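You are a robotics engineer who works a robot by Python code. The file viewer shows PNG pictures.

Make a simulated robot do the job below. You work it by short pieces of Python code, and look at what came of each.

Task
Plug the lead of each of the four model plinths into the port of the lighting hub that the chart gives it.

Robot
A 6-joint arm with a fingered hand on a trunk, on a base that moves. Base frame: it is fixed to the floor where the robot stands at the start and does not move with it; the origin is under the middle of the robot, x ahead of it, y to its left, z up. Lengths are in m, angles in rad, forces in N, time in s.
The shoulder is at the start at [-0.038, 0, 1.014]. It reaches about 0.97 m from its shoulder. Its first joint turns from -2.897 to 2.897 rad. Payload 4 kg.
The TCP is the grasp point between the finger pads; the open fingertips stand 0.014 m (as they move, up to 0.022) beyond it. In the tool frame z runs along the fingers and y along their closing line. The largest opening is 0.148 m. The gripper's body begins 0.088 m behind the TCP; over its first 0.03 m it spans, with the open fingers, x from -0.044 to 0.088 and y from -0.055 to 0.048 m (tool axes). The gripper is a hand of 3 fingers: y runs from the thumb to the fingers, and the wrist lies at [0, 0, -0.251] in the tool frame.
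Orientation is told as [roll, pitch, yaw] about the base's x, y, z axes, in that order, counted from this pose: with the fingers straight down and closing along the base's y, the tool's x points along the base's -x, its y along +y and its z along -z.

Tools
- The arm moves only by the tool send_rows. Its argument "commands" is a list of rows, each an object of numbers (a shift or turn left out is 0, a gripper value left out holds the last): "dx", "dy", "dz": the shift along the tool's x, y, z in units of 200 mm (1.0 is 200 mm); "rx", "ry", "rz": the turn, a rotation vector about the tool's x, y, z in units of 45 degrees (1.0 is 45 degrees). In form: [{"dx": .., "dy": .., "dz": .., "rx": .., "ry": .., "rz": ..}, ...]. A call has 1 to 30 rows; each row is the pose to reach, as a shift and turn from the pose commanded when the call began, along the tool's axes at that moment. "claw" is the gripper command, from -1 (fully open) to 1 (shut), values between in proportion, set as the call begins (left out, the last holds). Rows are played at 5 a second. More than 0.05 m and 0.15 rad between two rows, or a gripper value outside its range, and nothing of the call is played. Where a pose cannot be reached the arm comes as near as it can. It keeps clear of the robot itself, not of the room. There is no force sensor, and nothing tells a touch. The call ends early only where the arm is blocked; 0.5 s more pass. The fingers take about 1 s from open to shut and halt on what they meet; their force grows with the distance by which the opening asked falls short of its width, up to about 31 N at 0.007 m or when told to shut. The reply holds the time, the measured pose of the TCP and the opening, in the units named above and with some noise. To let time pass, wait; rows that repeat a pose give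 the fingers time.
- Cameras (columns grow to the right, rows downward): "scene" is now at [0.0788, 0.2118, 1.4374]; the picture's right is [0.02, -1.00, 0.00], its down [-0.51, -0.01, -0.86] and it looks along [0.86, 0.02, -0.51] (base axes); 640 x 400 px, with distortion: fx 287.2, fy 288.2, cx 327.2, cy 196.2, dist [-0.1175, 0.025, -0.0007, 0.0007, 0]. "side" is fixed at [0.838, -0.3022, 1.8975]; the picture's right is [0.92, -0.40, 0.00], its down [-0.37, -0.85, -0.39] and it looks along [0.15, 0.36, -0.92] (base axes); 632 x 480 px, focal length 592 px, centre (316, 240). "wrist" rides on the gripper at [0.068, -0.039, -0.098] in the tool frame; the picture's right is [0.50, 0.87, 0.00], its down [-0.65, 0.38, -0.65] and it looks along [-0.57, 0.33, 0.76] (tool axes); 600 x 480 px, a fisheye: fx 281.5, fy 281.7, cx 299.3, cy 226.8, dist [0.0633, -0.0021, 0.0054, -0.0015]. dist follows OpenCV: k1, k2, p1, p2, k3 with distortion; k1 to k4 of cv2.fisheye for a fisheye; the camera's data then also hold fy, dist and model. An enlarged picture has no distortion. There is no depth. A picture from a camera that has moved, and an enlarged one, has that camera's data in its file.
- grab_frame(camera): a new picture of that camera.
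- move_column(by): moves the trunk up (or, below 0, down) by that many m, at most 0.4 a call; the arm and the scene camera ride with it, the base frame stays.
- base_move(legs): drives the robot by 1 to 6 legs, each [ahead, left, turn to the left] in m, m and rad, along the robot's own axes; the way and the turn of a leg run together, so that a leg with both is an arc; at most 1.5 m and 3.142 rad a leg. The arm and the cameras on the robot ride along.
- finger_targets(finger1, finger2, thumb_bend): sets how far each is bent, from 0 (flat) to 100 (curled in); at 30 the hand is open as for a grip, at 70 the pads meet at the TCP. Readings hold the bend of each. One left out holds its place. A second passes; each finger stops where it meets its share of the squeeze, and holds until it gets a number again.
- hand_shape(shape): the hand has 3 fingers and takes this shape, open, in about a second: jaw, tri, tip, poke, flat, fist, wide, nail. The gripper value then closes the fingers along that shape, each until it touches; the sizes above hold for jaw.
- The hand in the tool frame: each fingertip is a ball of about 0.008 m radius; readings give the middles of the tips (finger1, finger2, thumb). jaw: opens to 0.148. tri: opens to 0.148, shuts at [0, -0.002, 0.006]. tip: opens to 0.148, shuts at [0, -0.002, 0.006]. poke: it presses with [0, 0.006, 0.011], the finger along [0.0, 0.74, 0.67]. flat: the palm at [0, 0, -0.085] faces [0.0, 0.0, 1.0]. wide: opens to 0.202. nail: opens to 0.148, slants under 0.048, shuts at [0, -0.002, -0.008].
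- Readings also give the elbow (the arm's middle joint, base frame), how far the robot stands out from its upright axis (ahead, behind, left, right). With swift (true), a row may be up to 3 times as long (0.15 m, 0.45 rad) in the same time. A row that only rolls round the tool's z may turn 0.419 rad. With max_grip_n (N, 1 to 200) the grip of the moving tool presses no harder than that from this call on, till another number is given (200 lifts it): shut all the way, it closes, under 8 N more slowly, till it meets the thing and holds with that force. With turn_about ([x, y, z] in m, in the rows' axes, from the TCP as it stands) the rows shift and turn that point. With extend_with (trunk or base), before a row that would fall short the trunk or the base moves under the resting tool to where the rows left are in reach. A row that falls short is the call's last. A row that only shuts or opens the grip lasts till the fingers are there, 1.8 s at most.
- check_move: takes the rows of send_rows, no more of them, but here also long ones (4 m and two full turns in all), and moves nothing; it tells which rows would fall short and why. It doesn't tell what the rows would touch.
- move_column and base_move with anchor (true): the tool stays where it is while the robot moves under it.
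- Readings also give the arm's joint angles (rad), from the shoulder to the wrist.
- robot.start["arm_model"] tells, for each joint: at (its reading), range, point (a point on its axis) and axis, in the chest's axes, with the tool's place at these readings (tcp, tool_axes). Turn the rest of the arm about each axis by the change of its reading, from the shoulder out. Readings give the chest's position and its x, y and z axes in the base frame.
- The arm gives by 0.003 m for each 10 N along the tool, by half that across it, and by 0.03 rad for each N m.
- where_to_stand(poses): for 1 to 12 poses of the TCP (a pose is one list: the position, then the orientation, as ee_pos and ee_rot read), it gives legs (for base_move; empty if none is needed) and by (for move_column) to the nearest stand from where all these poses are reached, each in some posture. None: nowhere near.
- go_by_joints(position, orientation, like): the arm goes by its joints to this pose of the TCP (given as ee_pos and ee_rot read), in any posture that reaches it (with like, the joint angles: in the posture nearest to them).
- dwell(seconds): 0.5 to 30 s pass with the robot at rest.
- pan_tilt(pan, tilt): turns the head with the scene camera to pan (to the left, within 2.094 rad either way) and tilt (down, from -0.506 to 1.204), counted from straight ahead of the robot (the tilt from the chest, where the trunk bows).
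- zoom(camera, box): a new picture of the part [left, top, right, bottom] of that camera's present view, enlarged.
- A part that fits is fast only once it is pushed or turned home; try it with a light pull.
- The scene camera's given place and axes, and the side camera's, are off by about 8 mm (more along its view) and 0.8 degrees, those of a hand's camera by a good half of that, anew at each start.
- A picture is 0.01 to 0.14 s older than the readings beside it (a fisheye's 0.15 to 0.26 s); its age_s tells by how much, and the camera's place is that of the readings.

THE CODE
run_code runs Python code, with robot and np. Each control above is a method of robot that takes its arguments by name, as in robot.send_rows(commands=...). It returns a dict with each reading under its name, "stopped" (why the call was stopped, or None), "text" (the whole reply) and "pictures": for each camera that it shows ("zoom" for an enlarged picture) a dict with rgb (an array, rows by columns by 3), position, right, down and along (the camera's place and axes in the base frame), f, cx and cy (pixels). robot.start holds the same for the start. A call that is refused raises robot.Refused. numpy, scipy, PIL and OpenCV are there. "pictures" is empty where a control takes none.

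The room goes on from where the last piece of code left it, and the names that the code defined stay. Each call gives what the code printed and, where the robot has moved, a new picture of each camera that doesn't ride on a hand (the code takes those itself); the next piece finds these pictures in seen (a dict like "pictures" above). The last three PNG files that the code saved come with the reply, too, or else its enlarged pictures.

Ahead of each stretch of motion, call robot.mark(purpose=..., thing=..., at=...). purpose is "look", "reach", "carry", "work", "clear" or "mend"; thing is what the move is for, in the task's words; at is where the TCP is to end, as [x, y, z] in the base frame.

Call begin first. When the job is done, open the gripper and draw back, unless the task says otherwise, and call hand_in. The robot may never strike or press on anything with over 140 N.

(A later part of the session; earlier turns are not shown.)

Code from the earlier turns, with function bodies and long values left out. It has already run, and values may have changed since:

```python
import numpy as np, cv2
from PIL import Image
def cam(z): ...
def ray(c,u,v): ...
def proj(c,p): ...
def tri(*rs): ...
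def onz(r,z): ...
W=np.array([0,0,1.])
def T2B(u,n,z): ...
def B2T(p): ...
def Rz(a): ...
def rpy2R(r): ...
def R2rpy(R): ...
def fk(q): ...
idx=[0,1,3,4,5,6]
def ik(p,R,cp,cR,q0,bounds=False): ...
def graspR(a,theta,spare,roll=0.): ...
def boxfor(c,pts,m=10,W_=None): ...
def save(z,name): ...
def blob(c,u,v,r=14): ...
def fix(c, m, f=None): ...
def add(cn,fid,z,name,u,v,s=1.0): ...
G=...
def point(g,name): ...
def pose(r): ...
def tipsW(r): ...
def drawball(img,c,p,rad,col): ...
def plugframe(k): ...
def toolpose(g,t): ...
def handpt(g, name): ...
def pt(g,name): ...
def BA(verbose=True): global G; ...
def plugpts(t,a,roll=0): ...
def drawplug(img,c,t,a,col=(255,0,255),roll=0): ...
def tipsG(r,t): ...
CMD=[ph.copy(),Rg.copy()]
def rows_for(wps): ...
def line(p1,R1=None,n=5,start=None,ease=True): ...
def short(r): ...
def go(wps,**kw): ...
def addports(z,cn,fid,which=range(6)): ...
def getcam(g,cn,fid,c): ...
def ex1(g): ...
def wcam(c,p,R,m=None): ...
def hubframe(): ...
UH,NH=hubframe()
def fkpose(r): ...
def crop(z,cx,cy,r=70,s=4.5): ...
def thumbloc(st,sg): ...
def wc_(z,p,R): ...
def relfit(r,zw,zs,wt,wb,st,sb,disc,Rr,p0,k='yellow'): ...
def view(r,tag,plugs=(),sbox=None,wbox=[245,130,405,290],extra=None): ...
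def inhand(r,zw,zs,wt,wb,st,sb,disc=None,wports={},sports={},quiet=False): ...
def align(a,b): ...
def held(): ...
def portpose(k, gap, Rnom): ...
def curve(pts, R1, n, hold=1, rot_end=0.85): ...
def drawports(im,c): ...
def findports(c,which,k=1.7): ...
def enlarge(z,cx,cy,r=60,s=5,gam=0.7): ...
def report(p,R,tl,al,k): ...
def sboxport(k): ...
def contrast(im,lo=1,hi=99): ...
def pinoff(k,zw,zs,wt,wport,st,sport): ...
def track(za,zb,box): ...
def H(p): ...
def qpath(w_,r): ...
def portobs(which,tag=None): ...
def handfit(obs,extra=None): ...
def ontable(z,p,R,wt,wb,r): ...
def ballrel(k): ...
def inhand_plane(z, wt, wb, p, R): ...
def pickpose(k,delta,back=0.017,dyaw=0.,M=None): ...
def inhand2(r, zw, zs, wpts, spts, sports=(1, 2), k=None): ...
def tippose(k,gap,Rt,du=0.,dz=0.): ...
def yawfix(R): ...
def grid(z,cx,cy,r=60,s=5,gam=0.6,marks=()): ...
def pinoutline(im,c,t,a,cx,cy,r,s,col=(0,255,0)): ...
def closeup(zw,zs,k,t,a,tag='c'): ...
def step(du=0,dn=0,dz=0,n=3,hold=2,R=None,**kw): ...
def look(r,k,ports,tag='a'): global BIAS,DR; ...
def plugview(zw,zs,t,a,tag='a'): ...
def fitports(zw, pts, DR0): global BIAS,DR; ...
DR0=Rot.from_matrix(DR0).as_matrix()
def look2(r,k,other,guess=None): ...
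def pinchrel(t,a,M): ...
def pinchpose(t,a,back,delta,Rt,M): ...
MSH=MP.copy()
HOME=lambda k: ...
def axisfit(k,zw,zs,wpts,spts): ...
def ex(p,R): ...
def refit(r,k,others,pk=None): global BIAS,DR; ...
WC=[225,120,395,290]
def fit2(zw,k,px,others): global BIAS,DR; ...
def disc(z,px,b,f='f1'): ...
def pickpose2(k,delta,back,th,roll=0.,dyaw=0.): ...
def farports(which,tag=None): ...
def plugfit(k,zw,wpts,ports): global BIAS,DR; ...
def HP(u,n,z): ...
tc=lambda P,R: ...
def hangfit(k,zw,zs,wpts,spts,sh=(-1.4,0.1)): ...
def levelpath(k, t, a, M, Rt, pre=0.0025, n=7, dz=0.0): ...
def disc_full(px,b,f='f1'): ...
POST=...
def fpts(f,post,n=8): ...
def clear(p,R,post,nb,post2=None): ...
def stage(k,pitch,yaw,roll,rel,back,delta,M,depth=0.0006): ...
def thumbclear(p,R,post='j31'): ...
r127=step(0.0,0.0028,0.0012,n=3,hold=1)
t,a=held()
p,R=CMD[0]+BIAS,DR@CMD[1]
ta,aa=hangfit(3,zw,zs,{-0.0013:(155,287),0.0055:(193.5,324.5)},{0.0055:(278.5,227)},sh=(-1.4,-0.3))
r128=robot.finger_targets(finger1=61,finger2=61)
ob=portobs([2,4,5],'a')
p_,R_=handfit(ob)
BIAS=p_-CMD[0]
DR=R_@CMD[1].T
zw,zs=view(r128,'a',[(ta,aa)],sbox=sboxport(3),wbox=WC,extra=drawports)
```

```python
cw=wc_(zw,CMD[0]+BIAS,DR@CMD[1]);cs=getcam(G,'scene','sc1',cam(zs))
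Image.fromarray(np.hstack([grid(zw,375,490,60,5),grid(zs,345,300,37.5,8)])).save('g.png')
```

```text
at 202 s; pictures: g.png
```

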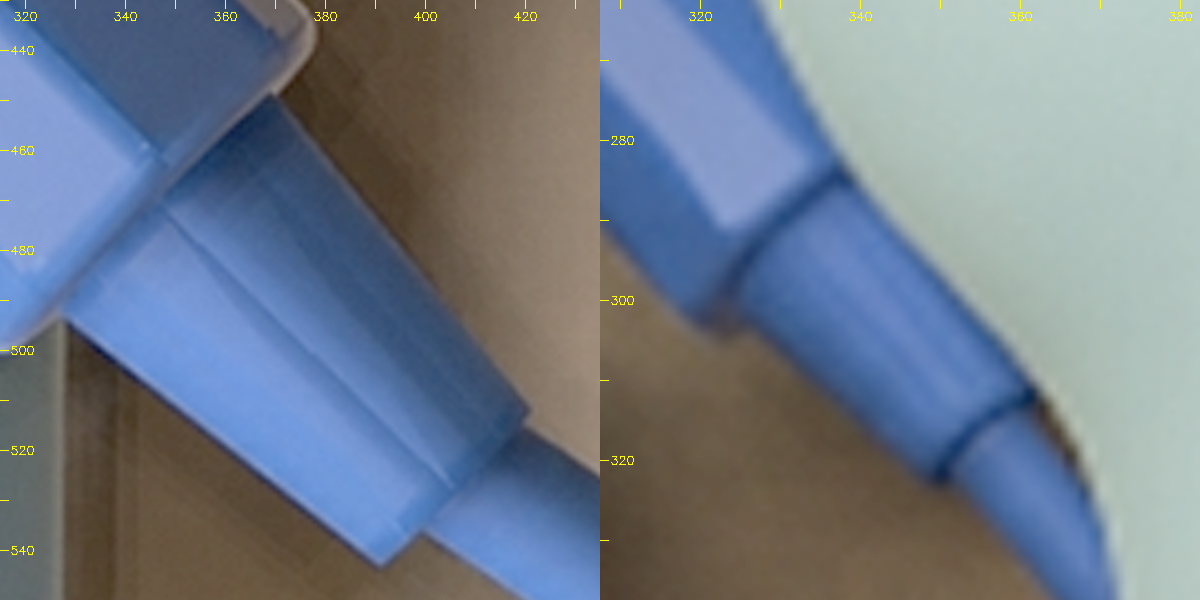

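```python
t_,a_=hangfit(3,zw,zs,{-0.0013:(166,291),0.0055:(205,329.5),0.0315:(348.8,471),0.0415:(406,527.8)},{0.0055:(277.8,229.5),0.0415:(356,317.4)},sh=(-1.4,-0.3))
print(r128['fingertips'])
POST['j30b']=[(0.087,0.0051),(0.078,-0.0165),(0.0690,-0.0490),(0.034,-0.093)]
for lean in (39,42,44,47,49):
  for roll in (0,-5,-10):
    R=graspR(NH,np.radians(lean),'thumb',np.radians(roll))
    p,_=pinchpose(t_,a_,0.033,0.0006,R,MSH);p=p+BIAS
    th,ah=HOME(3);p2,_=pinchpose(th,ah,0.029,0.0006,R,MSH);p2=p2+BIAS
    q,e=ik(p2,R,np.array(r128['chest position']),np.array(r128['chest axes']).T,np.array(r128['joint angles']))
    print(lean,roll,'regrip',thumbclear(p,R,'j30b'),'bench %.1f'%(1000*clear(p,R,'j61',[1])['bench']),'home',thumbclear(p2,R,'j30b'),np.round(q[idx],2))
```

```text
tip depth 0.0001 yaw 2.7 pitch 14.6 off [0.0003 0.0001] res [ 0.9  1.3 -0.6 -0.4 -0.6 -0.5 -0.  -0.2  0.9  0.3 -0.4 -0.1  0.5  0.1]
[[0.017, 0.0102, 0.0021], [-0.0172, 0.0099, 0.0022], [0.0004, -0.0862, 0.005]]
39 0 regrip (np.float64(4.5), np.float64(-1.9)) bench 11.3 home (np.float64(14.8), np.float64(8.2)) [0.01 0.78 1.17 0.78 0.55 1.94]
39 -5 regrip (np.float64(4.3), np.float64(0.6)) bench 9.4 home (np.float64(14.6), np.float64(9.8)) [-0.01  0.75  1.23  0.75  0.44  1.92]
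39 -10 regrip (np.float64(3.6), np.float64(4.6)) bench 7.6 home (np.float64(13.9), np.float64(12.2)) [-0.04  0.73  1.29  0.71  0.34  1.91]
42 0 regrip (np.float64(8.2), np.float64(2.8)) bench 11.0 home (np.float64(18.5), np.float64(11.8)) [0.02 0.77 1.22 0.94 0.51 1.78]
42 -5 regrip (np.float64(7.9), np.float64(4.5)) bench 9.1 home (np.float64(18.2), np.float64(13.2)) [-0.    0.75  1.28  0.94  0.41  1.72]
42 -10 regrip (np.float64(7.2), np.float64(7.7)) bench 7.3 home (np.float64(17.5), np.float64(15.4)) [-0.03  0.73  1.33  0.96  0.32  1.65]
44 0 regrip (np.float64(10.5), np.float64(5.9)) bench 10.8 home (np.float64(20.8), np.float64(14.1)) [0.03 0.77 1.26 1.05 0.5  1.67]
44 -5 regrip (np.float64(10.3), np.float64(7.3)) bench 9.0 home (np.float64(20.6), np.float64(15.4)) [0.   0.74 1.31 1.08 0.4  1.58]
44 -10 regrip (np.float64(9.5), np.float64(10.1)) bench 7.1 home (np.float64(19.8), np.float64(17.5)) [-0.02  0.72  1.36  1.15  0.31  1.47]
47 0 regrip (np.float64(13.9), np.float64(10.7)) bench 10.6 home (np.float64(24.2), np.float64(17.4)) [0.04 0.76 1.3  1.23 0.49 1.49]
47 -5 regrip (np.float64(13.6), np.float64(11.8)) bench 8.7 home (np.float64(23.9), np.float64(18.6)) [0.02 0.74 1.35 1.3  0.4  1.37]
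47 -10 regrip (np.float64(12.8), np.float64(14.2)) bench 6.9 home (np.float64(23.1), np.float64(20.6)) [-0.01  0.72  1.39  1.41  0.32  1.19]
49 0 regrip (np.float64(16.0), np.float64(13.9)) bench 10.4 home (np.float64(26.3), np.float64(19.7)) [0.04 0.76 1.32 1.34 0.49 1.38]
49 -5 regrip (np.float64(15.7), np.float64(14.9)) bench 8.5 home (np.float64(26.0), np.float64(20.8)) [0.02 0.74 1.37 1.43 0.41 1.23]
49 -10 regrip (np.float64(14.9), np.float64(17.0)) bench 6.7 home (np.float64(25.2), np.float64(22.7)) [0.   0.72 1.41 1.57 0.34 1.03]
at 202 s; pictures: none, as the robot has not moved
```

```python
Rg=graspR(NH,np.radians(46),'thumb')
pg,Rg_=pinchpose(t_,a_,0.033,0.0006,Rg,MSH)
robot.mark(purpose='reach',thing='scorpion lead plug (blue), strain relief',at=[float(x) for x in pg])
w=line(pg,Rg_,6)
for p,R in w: print(thumbclear(p+BIAS,DR@R,'j30b'),end=' ')
r129=go(w+[w[-1]])
DR=DR0.copy();ob=portobs([2,4,5],'a');p_,R_=handfit(ob);BIAS=p_-CMD[0];DR=R_@CMD[1].T;print('bias',BIAS@np.c_[UH,NH,W])
zw,zs=view(r129,'a',[(t_,a_)],sbox=sboxport(3),wbox=WC,extra=drawports)
pinchrel(t_,a_,MSH);print(r129['fingertips'])
```

```text
(np.float64(14.4), np.float64(10.6)) (np.float64(14.2), np.float64(9.4)) (np.float64(13.9), np.float64(8.2)) (np.float64(13.5), np.float64(7.7)) (np.float64(13.1), np.float64(8.3)) (np.float64(12.8), np.float64(9.1)) t 203.7 stop None ee-cmd [-0.0004  0.0011 -0.0001] rot [-0.0006  0.0023  0.0017] bend [61.0, 61.0, 30.0] tips [[0.0207, 0.0121, 0.006], [-0.021, 0.0129, 0.006]] q [0.045, 0.759, 0.0, 1.319, 1.215, 0.483, 1.491]
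hand shift (u,n,z) [ 0.0009  0.0015 -0.0022] +- [0.0001 0.0002 0.0002] rot [-0.0018 -0.0047  0.004 ] res [ 1.1  0.1 -0.6  0.5 -0.3 -0.5]
bias [ 0.0007  0.002  -0.0028]
pinch: right 0.0010 fwd -0.0321 up -0.0019
[[0.0207, 0.0121, 0.006], [-0.021, 0.0129, 0.006], [0.0004, -0.0862, 0.005]]
at 204 s; pictures: scene, side, a_p.png, a_w.png, a_s.png
```

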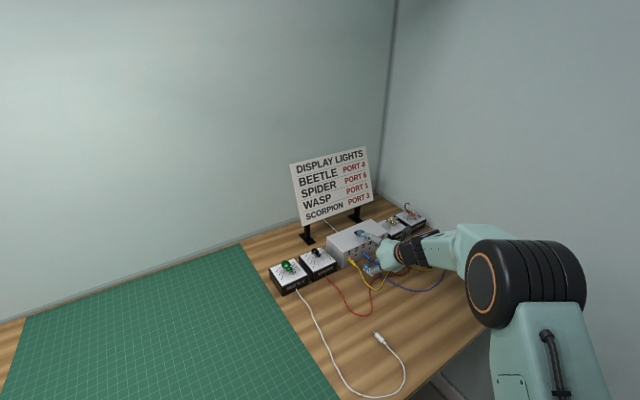

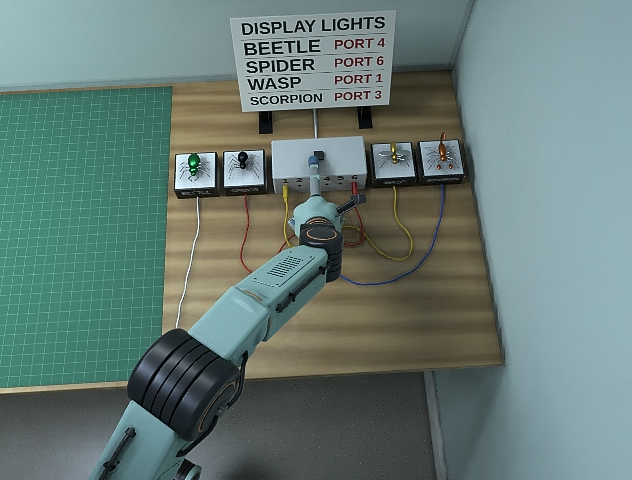

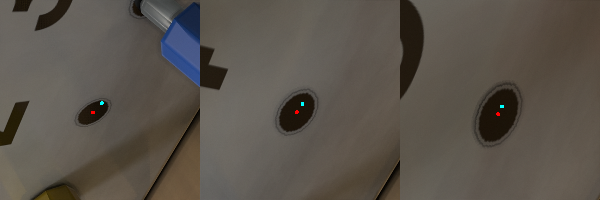

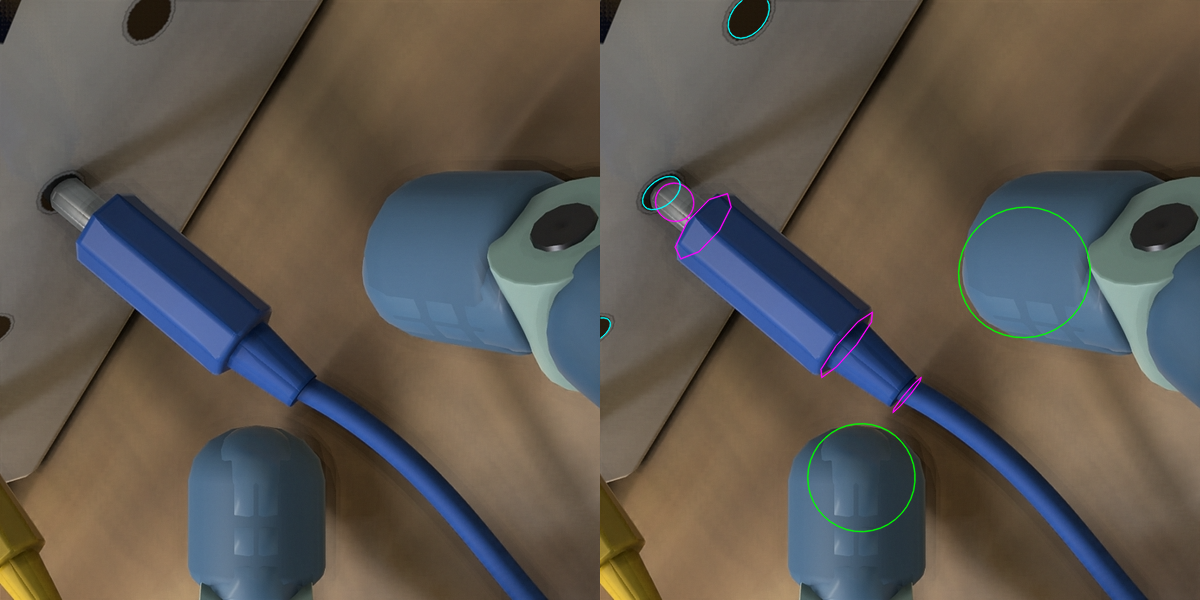

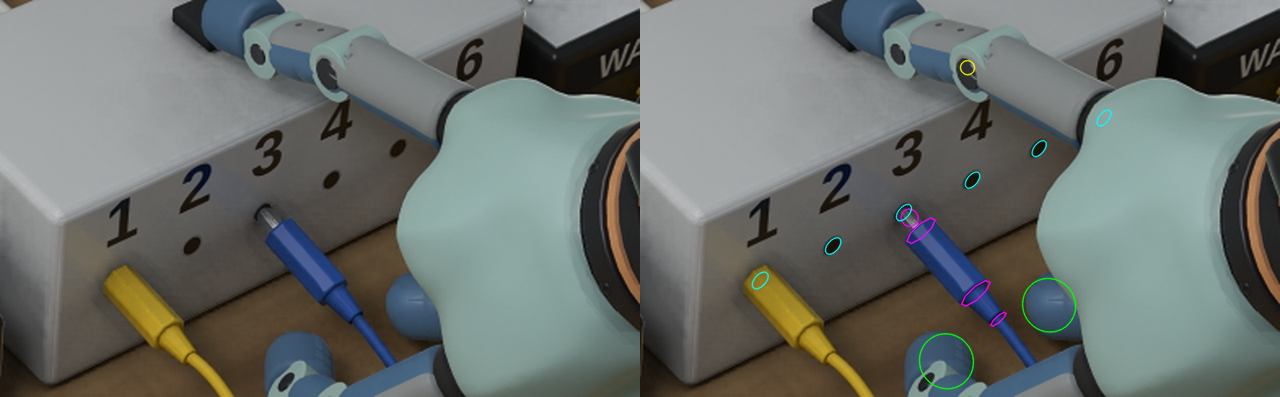

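```python
Image.fromarray(np.hstack([grid(zw,275,365,60,5),grid(zs,340,305,37.5,8)])).save('g.png')
Image.fromarray(np.hstack([grid(zw,90,215,60,5),grid(zs,275,225,37.5,8)])).save('h.png')
```

```text
at 204 s; pictures: g.png, h.png
```

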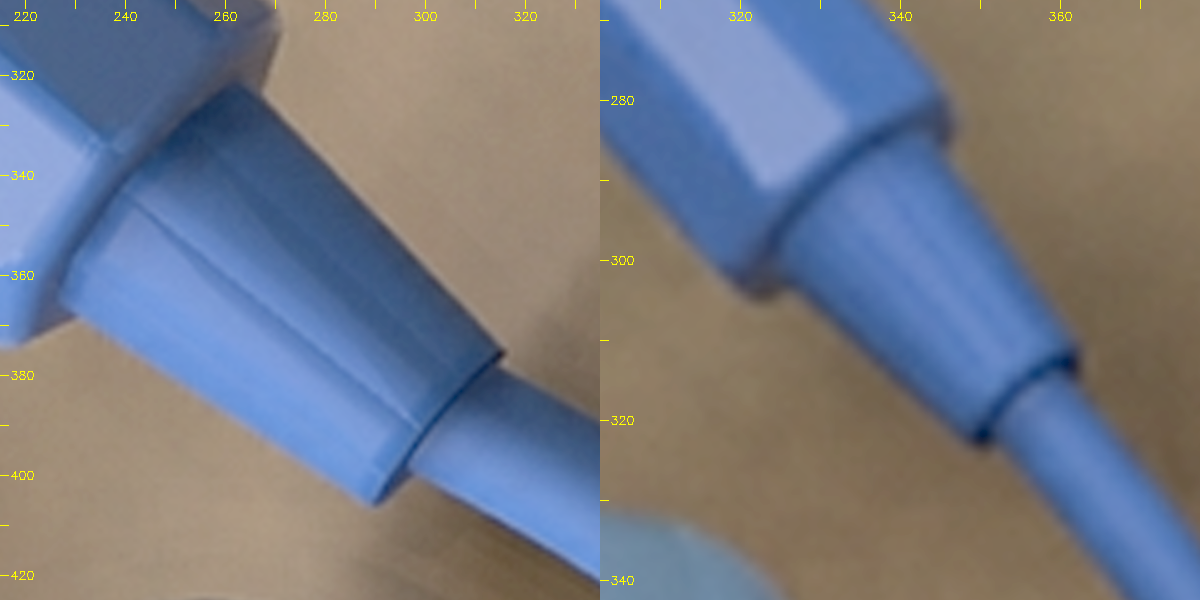

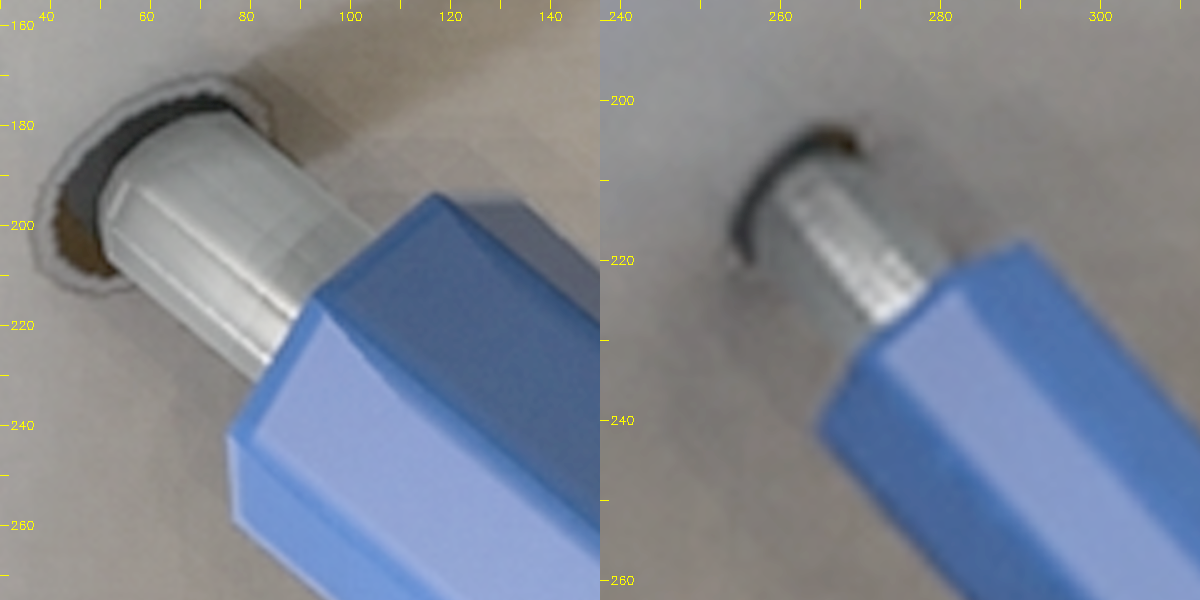

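```python
fit2(zw,3,(60.5,192),[4,5])
t_,a_=hangfit(3,zw,zs,{-0.0013:(66,193),0.0055:(105.5,227),0.0315:(245,343.5),0.0415:(302.7,390.7)},{0.0055:(277.6,229.5),0.0315:(334.5,292.5),0.0415:(356,317.4)},sh=(-1.4,-0.3))
pinchrel(t_,a_,MSH)
pg,Rg_=pinchpose(t_,a_,0.033,0.0008,DR@CMD[1],MSH);print((pg-CMD[0])@np.c_[UH,NH,W])
```

```text
hand shift (u,n,z) [ 0.     -0.0001  0.0002] +- [0.0001 0.0002 0.0003] rot [-0.0012 -0.0032  0.0035] res [-0.2  0.2 -0.6 -0.4  1.3  0.4]
bias [ 0.0007  0.0019 -0.0026]
tip depth 0.0002 yaw 2.8 pitch 14.4 off [ 0.0002 -0.    ] res [ 0.8  1.2 -1.  -0.9  0.4 -0.1  0.1  0.1  0.7  0.3 -0.6 -0.2 -0.5 -0.5
  0.4 -0.1]
pinch: right 0.0010 fwd -0.0323 up -0.0018
[-0.0009 -0.0013  0.0024]
at 204 s; pictures: 747_zoom.png, 748_zoom.png
```

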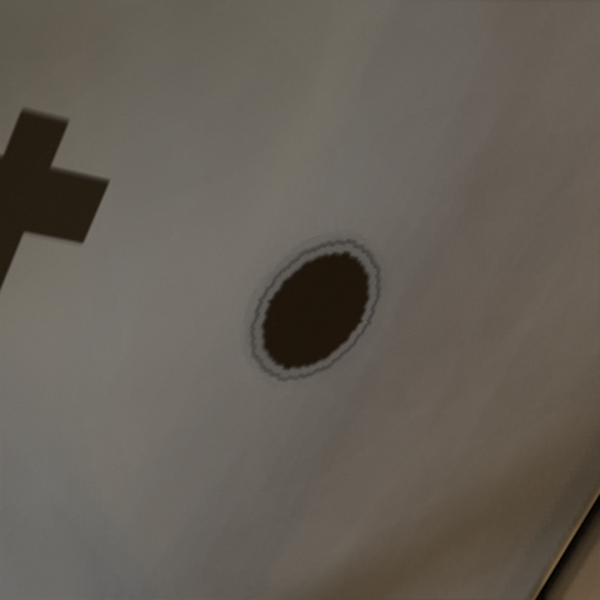

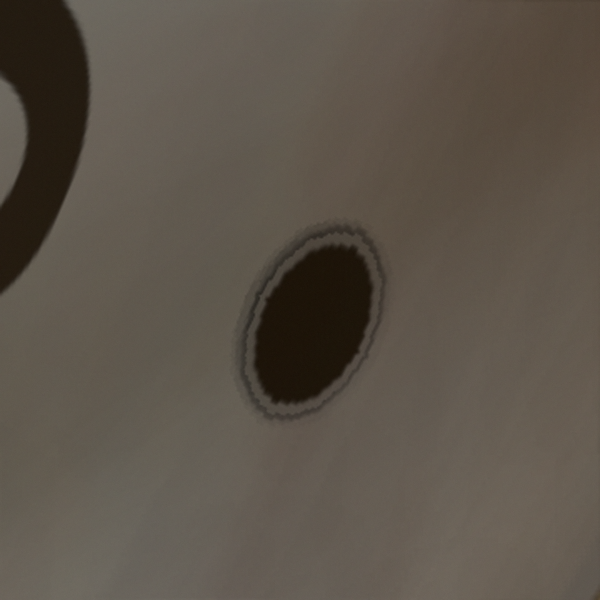

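```python
r130=step(-0.0009,-0.0008,0.0023,n=2,hold=1)
zw,zs=view(r130,'a',[(t_,a_)],sbox=sboxport(3),wbox=WC,extra=drawports)
DR=DR0.copy();ob=portobs([2,4,5],'a');p_,R_=handfit(ob);BIAS=p_-CMD[0];DR=R_@CMD[1].T;print('bias',BIAS@np.c_[UH,NH,W])
zw,zs=view(r130,'a',[(t_,a_)],sbox=sboxport(3),wbox=WC,extra=drawports)
pinchrel(t_,a_,MSH)
```

```text
t 204.3 stop None ee-cmd [ 0.0004  0.001  -0.0008] rot [-0.0006  0.0023  0.0017] bend [61.0, 61.0, 30.0] tips [[0.0207, 0.0121, 0.006], [-0.021, 0.0129, 0.006]] q [0.045, 0.754, 0.0, 1.323, 1.211, 0.485, 1.492]
hand shift (u,n,z) [-0.0004 -0.0009 -0.0017] +- [0.0001 0.0002 0.0002] rot [ 0.0004  0.0013 -0.0006] res [-0.1  0.2 -0.1 -0.6  0.2  0.3]
bias [ 0.0004  0.001  -0.0043]
pinch: right -0.0004 fwd -0.0338 up -0.0008
at 204 s; pictures: scene, side, a_p.png, a_w.png, a_s.png
```

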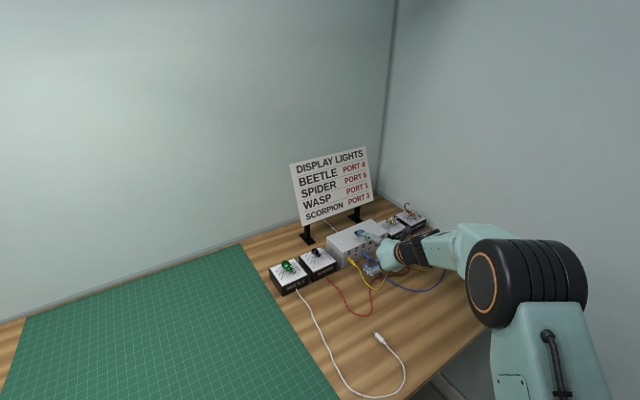

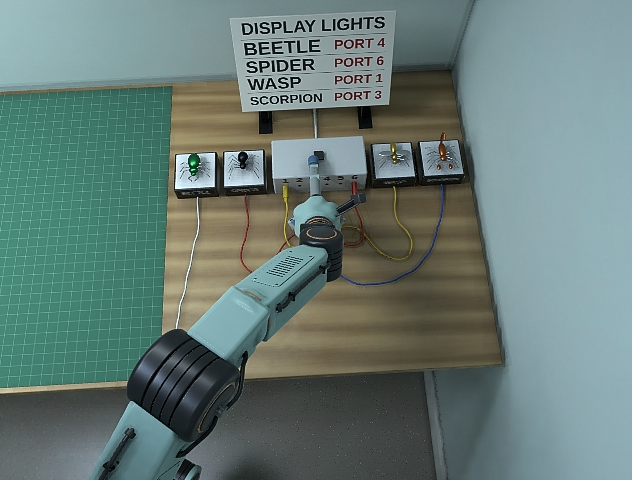

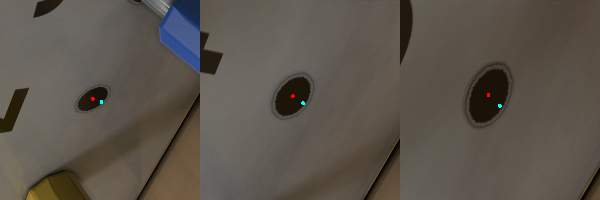

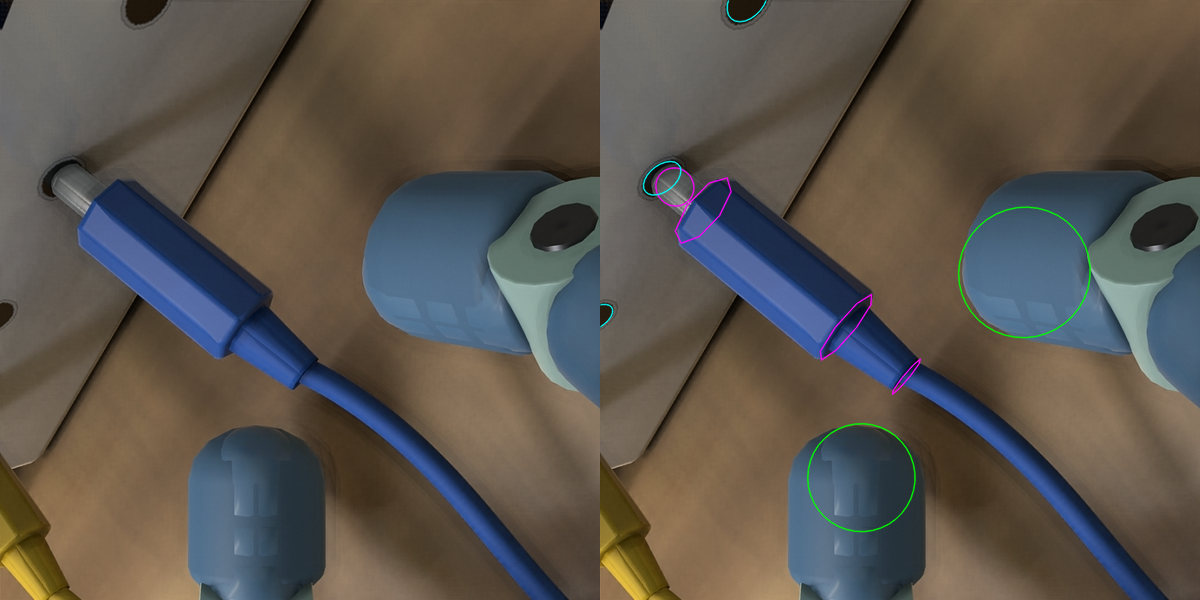

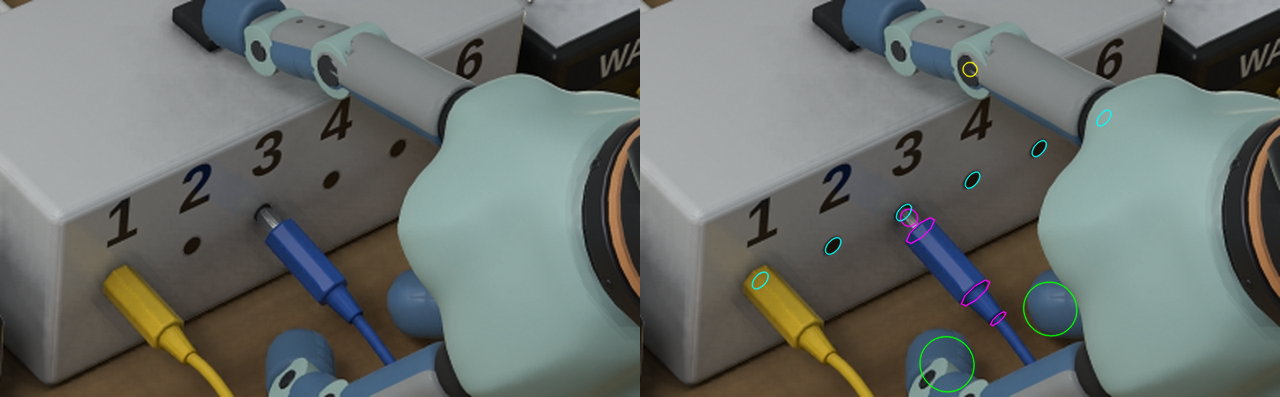

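```python
DR=DR0.copy();ob=portobs([2,4,5],'a');p_,R_=handfit(ob);BIAS=p_-CMD[0];DR=R_@CMD[1].T;print('bias',BIAS@np.c_[UH,NH,W])
zw,zs=view(r130,'a',[(t_,a_)],sbox=sboxport(3),wbox=WC,extra=drawports)
pinchrel(t_,a_,MSH)
cs=getcam(G,'scene','sc1',cam(zs));p,R=CMD[0]+BIAS,DR@CMD[1]
print([proj(cs,p+R@np.array(tp)) for tp in r130['fingertips'][:2]])
Image.fromarray(np.hstack([grid(zw,275,350,60,5),grid(zs,410,303,37.5,8)])).save('g.png')
```

```text
hand shift (u,n,z) [ 0. -0. -0.] +- [0.0001 0.0002 0.0002] rot [ 0.0004  0.0012 -0.0006] res [-0.1  0.2 -0.1 -0.5  0.2  0.3]
bias [ 0.0004  0.001  -0.0043]
pinch: right -0.0004 fwd -0.0338 up -0.0008
[array([409.7158, 308.4613]), array([306.4723, 363.7151])]
at 204 s; pictures: a_w.png, a_s.png, g.png
```

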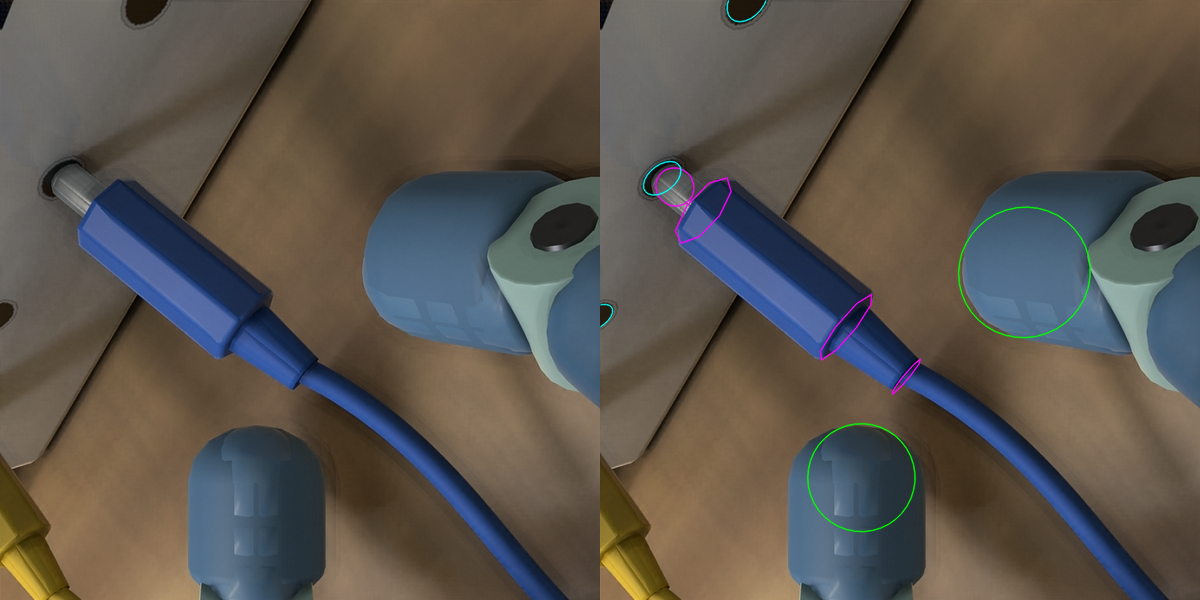

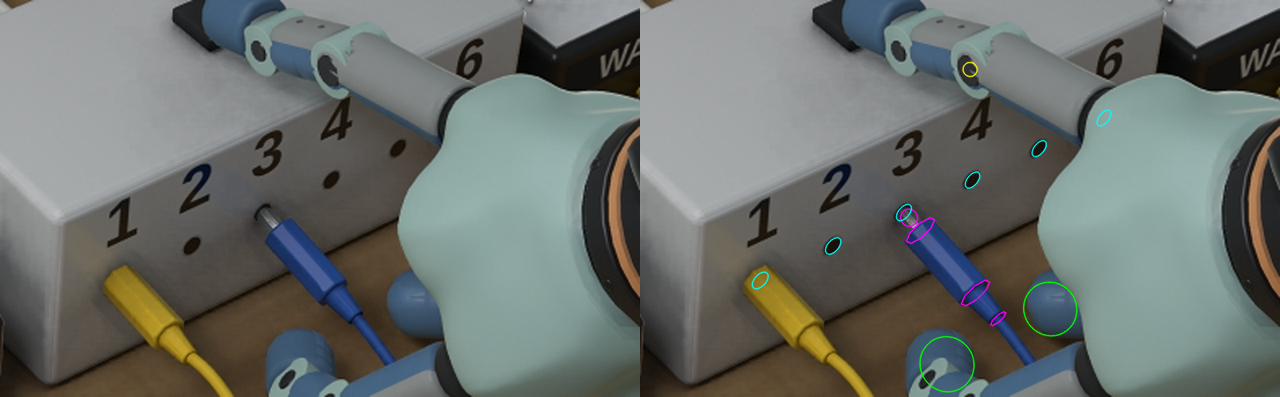

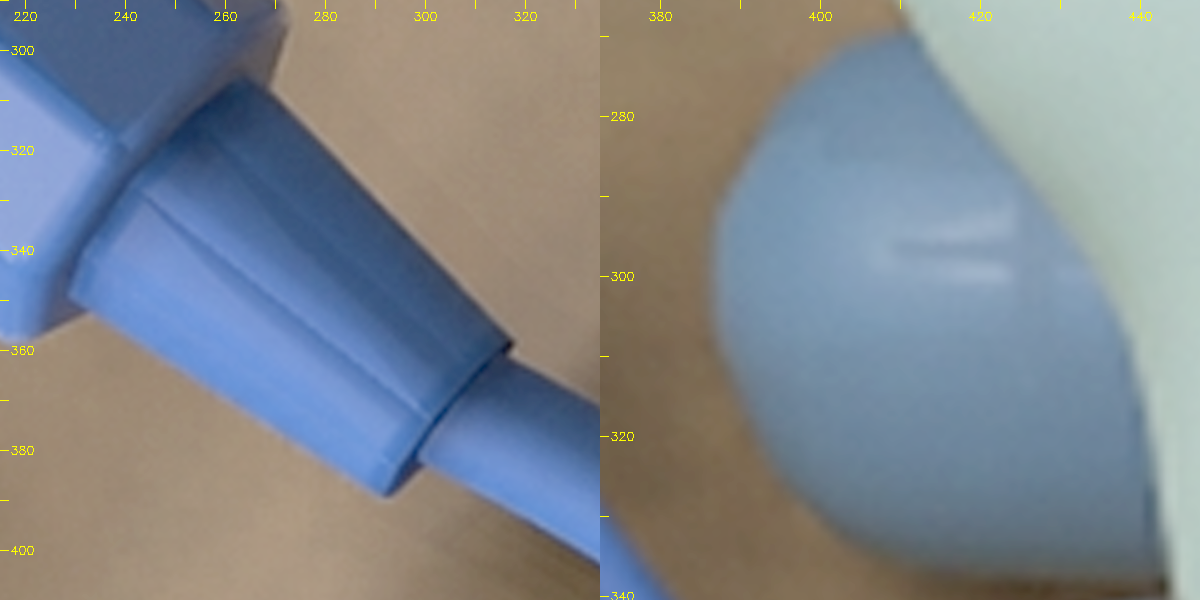

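```python
r131=robot.dwell(seconds=0.5);short(r131)
DR=DR0.copy();ob=portobs([2,4,5],'a');p_,R_=handfit(ob);BIAS=p_-CMD[0];DR=R_@CMD[1].T;print('bias',BIAS@np.c_[UH,NH,W])
zw,zs=view(r131,'a',[(t_,a_)],sbox=sboxport(3),wbox=WC,extra=drawports)
pinchrel(t_,a_,MSH);print({k:v for k,v in cam(zw).items() if k in('age_s',)})
```

```text
t 204.8 stop None ee-cmd [ 0.0004  0.001  -0.0008] rot [-0.0006  0.0023  0.0017] bend [61.0, 61.0, 30.0] tips [[0.0207, 0.0121, 0.006], [-0.021, 0.0129, 0.006]] q [0.045, 0.754, 0.0, 1.323, 1.211, 0.485, 1.492]
hand shift (u,n,z) [0.0002 0.0003 0.0018] +- [0.0001 0.0002 0.0002] rot [ 0.0004  0.0009 -0.0003] res [-0.1  0.2 -0.1 -0.5  0.2  0.3]
bias [ 0.0006  0.0013 -0.0025]
pinch: right -0.0002 fwd -0.0330 up 0.0009
{'age_s': 0.261}
at 205 s; pictures: scene, side, a_p.png, a_w.png, a_s.png
```

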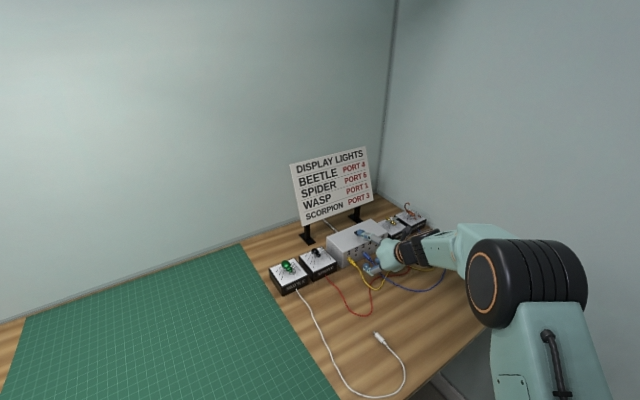

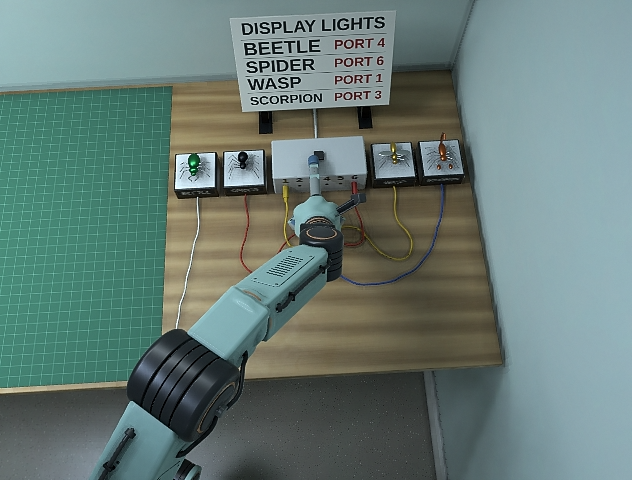

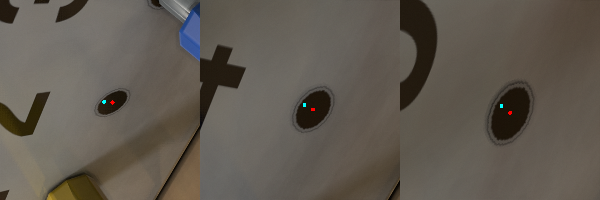

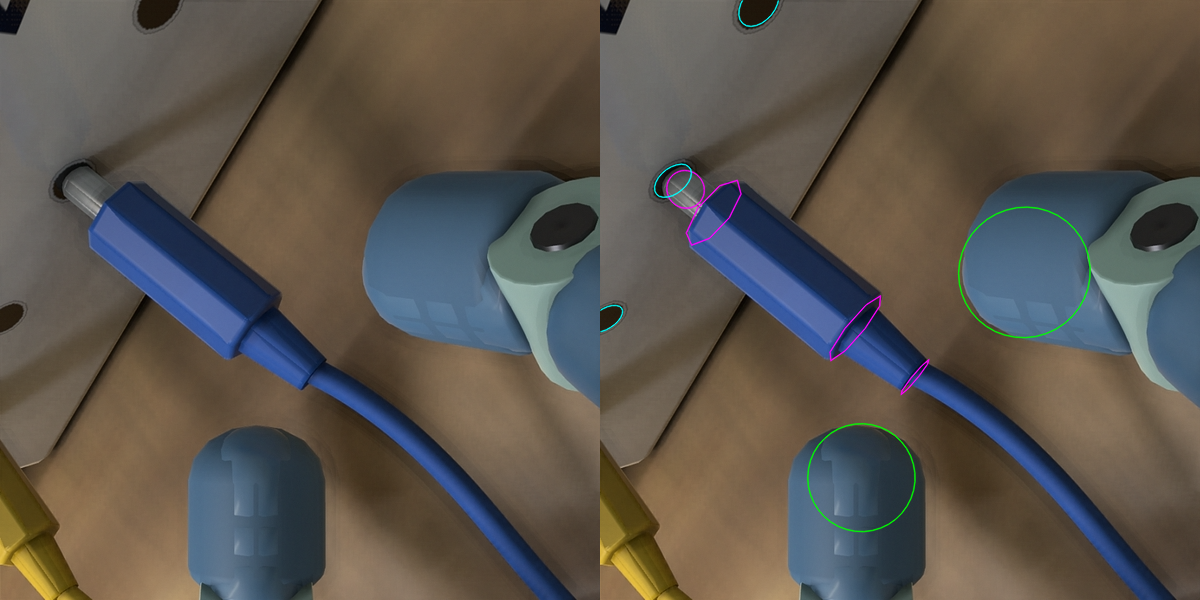

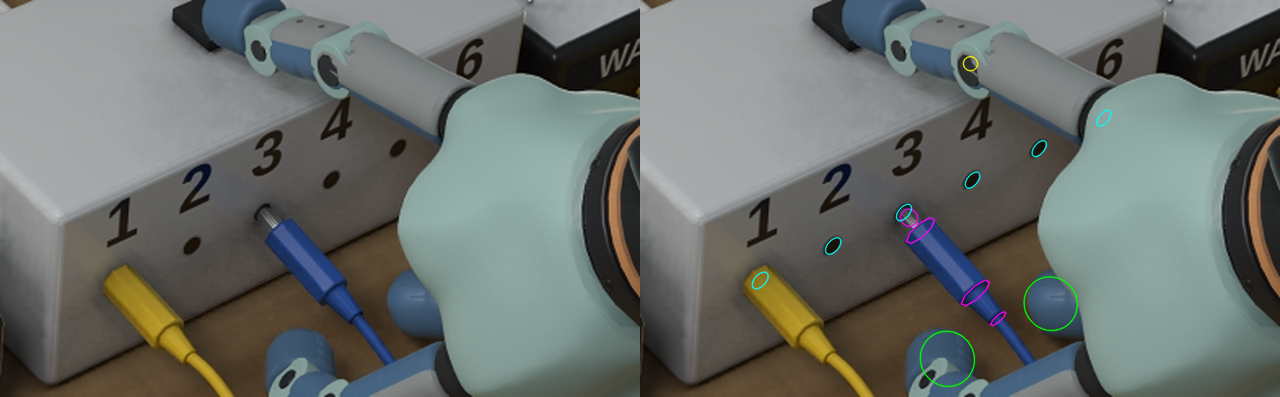

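```python
r132=robot.finger_targets(finger1=70,finger2=70);short(r132)
DR=DR0.copy();ob=portobs([2,4,5],'a');p_,R_=handfit(ob);BIAS=p_-CMD[0];DR=R_@CMD[1].T;print('bias',BIAS@np.c_[UH,NH,W])
zw,zs=view(r132,'a',[(t_,a_)],sbox=sboxport(3),wbox=WC,extra=drawports)
M=np.mean(np.array(r132['fingertips'][:2]),0);print(M);pinchrel(t_,a_,M)
```

```text
t 206.1 stop None ee-cmd [ 0.0008  0.     -0.0009] rot [-0.0006  0.0023  0.0017] bend [68.0, 68.0, 30.0] tips [[0.0095, 0.0041, 0.0067], [-0.0097, 0.004, 0.0074]] q [0.045, 0.754, 0.0, 1.325, 1.211, 0.485, 1.492]
hand shift (u,n,z) [ 0.     -0.0003 -0.0002] +- [0.0001 0.0002 0.0002] rot [ 0.0004  0.001  -0.0003] res [-0.1  0.2 -0.  -0.5  0.1  0.3]
bias [ 0.0006  0.001  -0.0027]
[-0.0001  0.004   0.0071]
pinch: right -0.0002 fwd -0.0316 up 0.0006
at 206 s; pictures: scene, side, a_p.png, a_w.png, a_s.png
```

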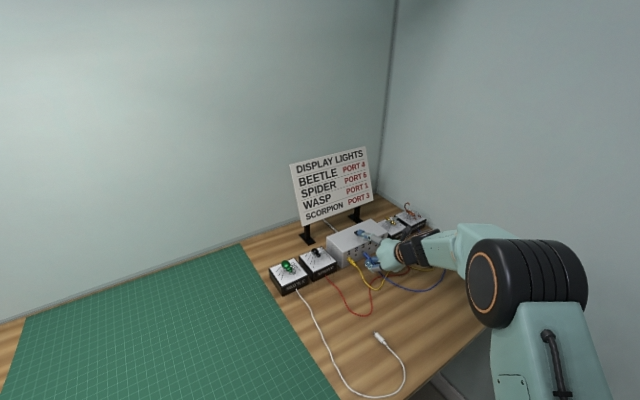

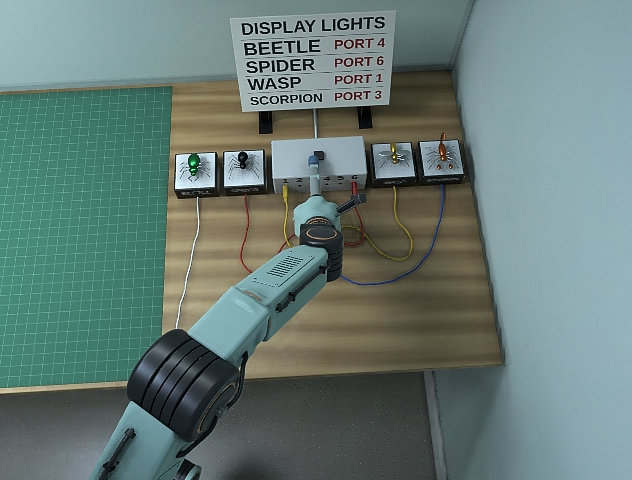

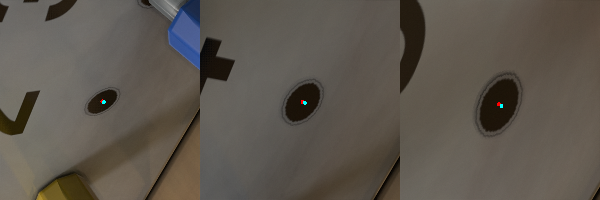

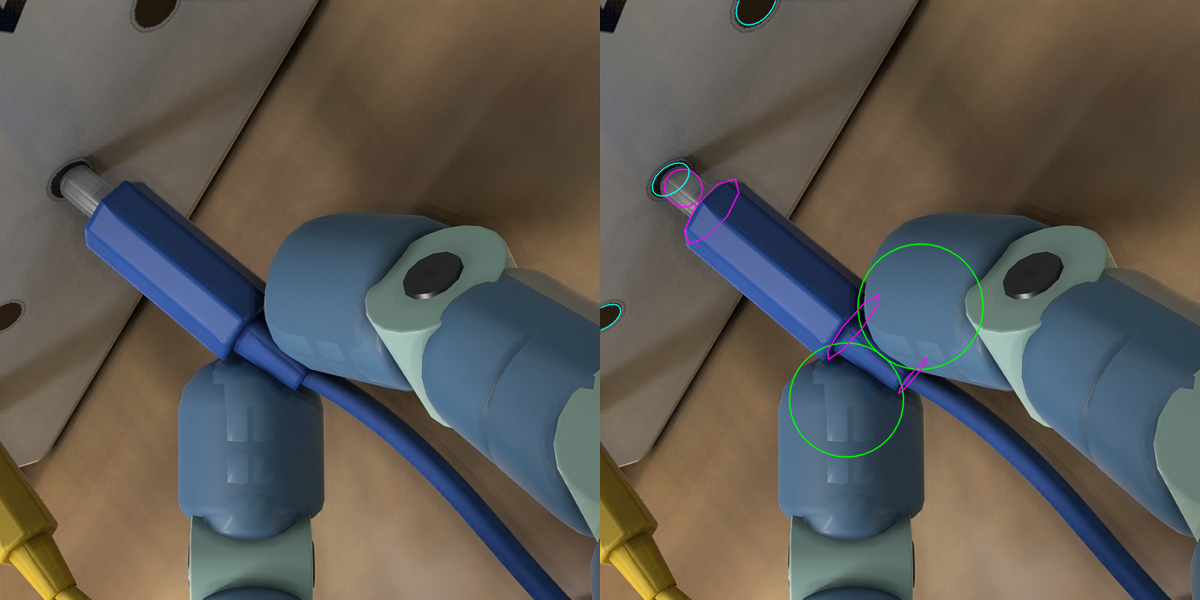

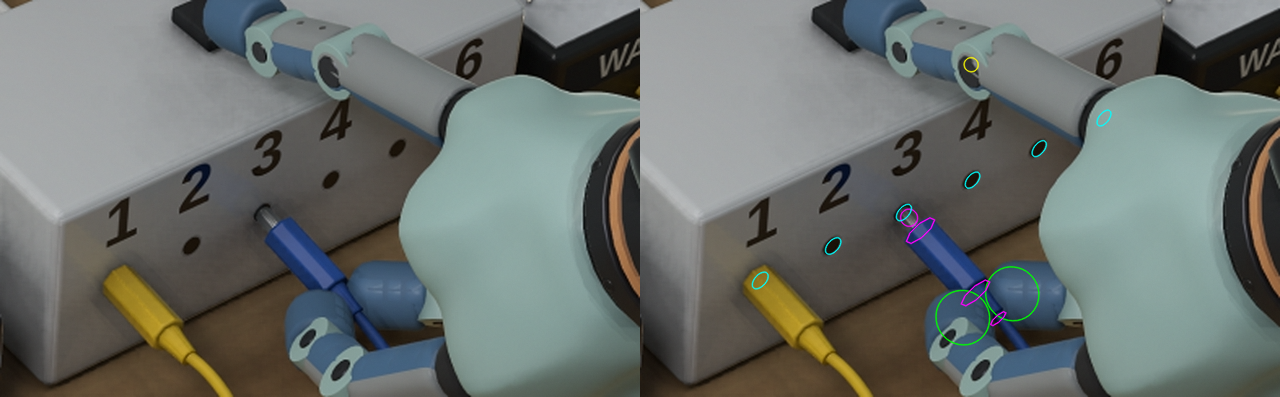

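```python
w=levelpath(3,t_,a_,M,graspR(NH,np.radians(39.5),'thumb'),pre=0.003)
for p,R in w: print(thumbclear(p+BIAS,DR@R,'j30b'),H(p+BIAS+DR@R@M))
robot.mark(purpose='work',thing='scorpion lead plug (blue) into port 3',at=[float(x) for x in w[-1][0]+0.012*NH])
r133=go(w+[w[-1]]*3)
DR=DR0.copy();ob=portobs([2,4,5],'a');p_,R_=handfit(ob);BIAS=p_-CMD[0];DR=R_@CMD[1].T;print('bias',BIAS@np.c_[UH,NH,W])
tl=point(G,'p3')-0.001*NH
zw,zs=view(r133,'a',[(tl,NH)],sbox=sboxport(3),wbox=WC,extra=drawports)
M=np.mean(np.array(r133['fingertips'][:2]),0);print(M);pinchrel(tl,NH,M)
```

```text
(np.float64(13.2), np.float64(8.6)) [-0.0123 -0.037   0.8246]
(np.float64(13.6), np.float64(8.0)) [-0.0126 -0.0358  0.826 ]
(np.float64(14.0), np.float64(7.9)) [-0.013  -0.0355  0.8276]
(np.float64(14.4), np.float64(8.0)) [-0.0133 -0.0354  0.8294]
(np.float64(14.8), np.float64(8.2)) [-0.0137 -0.0353  0.831 ]
(np.float64(15.2), np.float64(8.5)) [-0.014  -0.0352  0.8324]
(np.float64(15.4), np.float64(8.7)) [-0.0142 -0.0351  0.8334]
t 208.2 stop None ee-cmd [ 0.0002 -0.0016  0.0013] rot [-0.0017 -0.0022 -0.0023] bend [69.0, 69.0, 30.0] tips [[0.0076, 0.0038, 0.0066], [-0.0097, 0.004, 0.0074]] q [0.019, 0.75, 0.0, 1.23, 0.817, 0.524, 1.89]
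hand shift (u,n,z) [ 0.0001 -0.002   0.0011] +- [0.0001 0.0002 0.0002] rot [0.     0.     0.0001] res [ 0.   0.1 -0.  -0.   0.  -0. ]
bias [ 0.0007 -0.001  -0.0016]
[-0.0011  0.0039  0.007 ]
pinch: right -0.0010 fwd -0.0304 up 0.0019
at 208 s; pictures: scene, side, a_p.png, a_w.png, a_s.png
```

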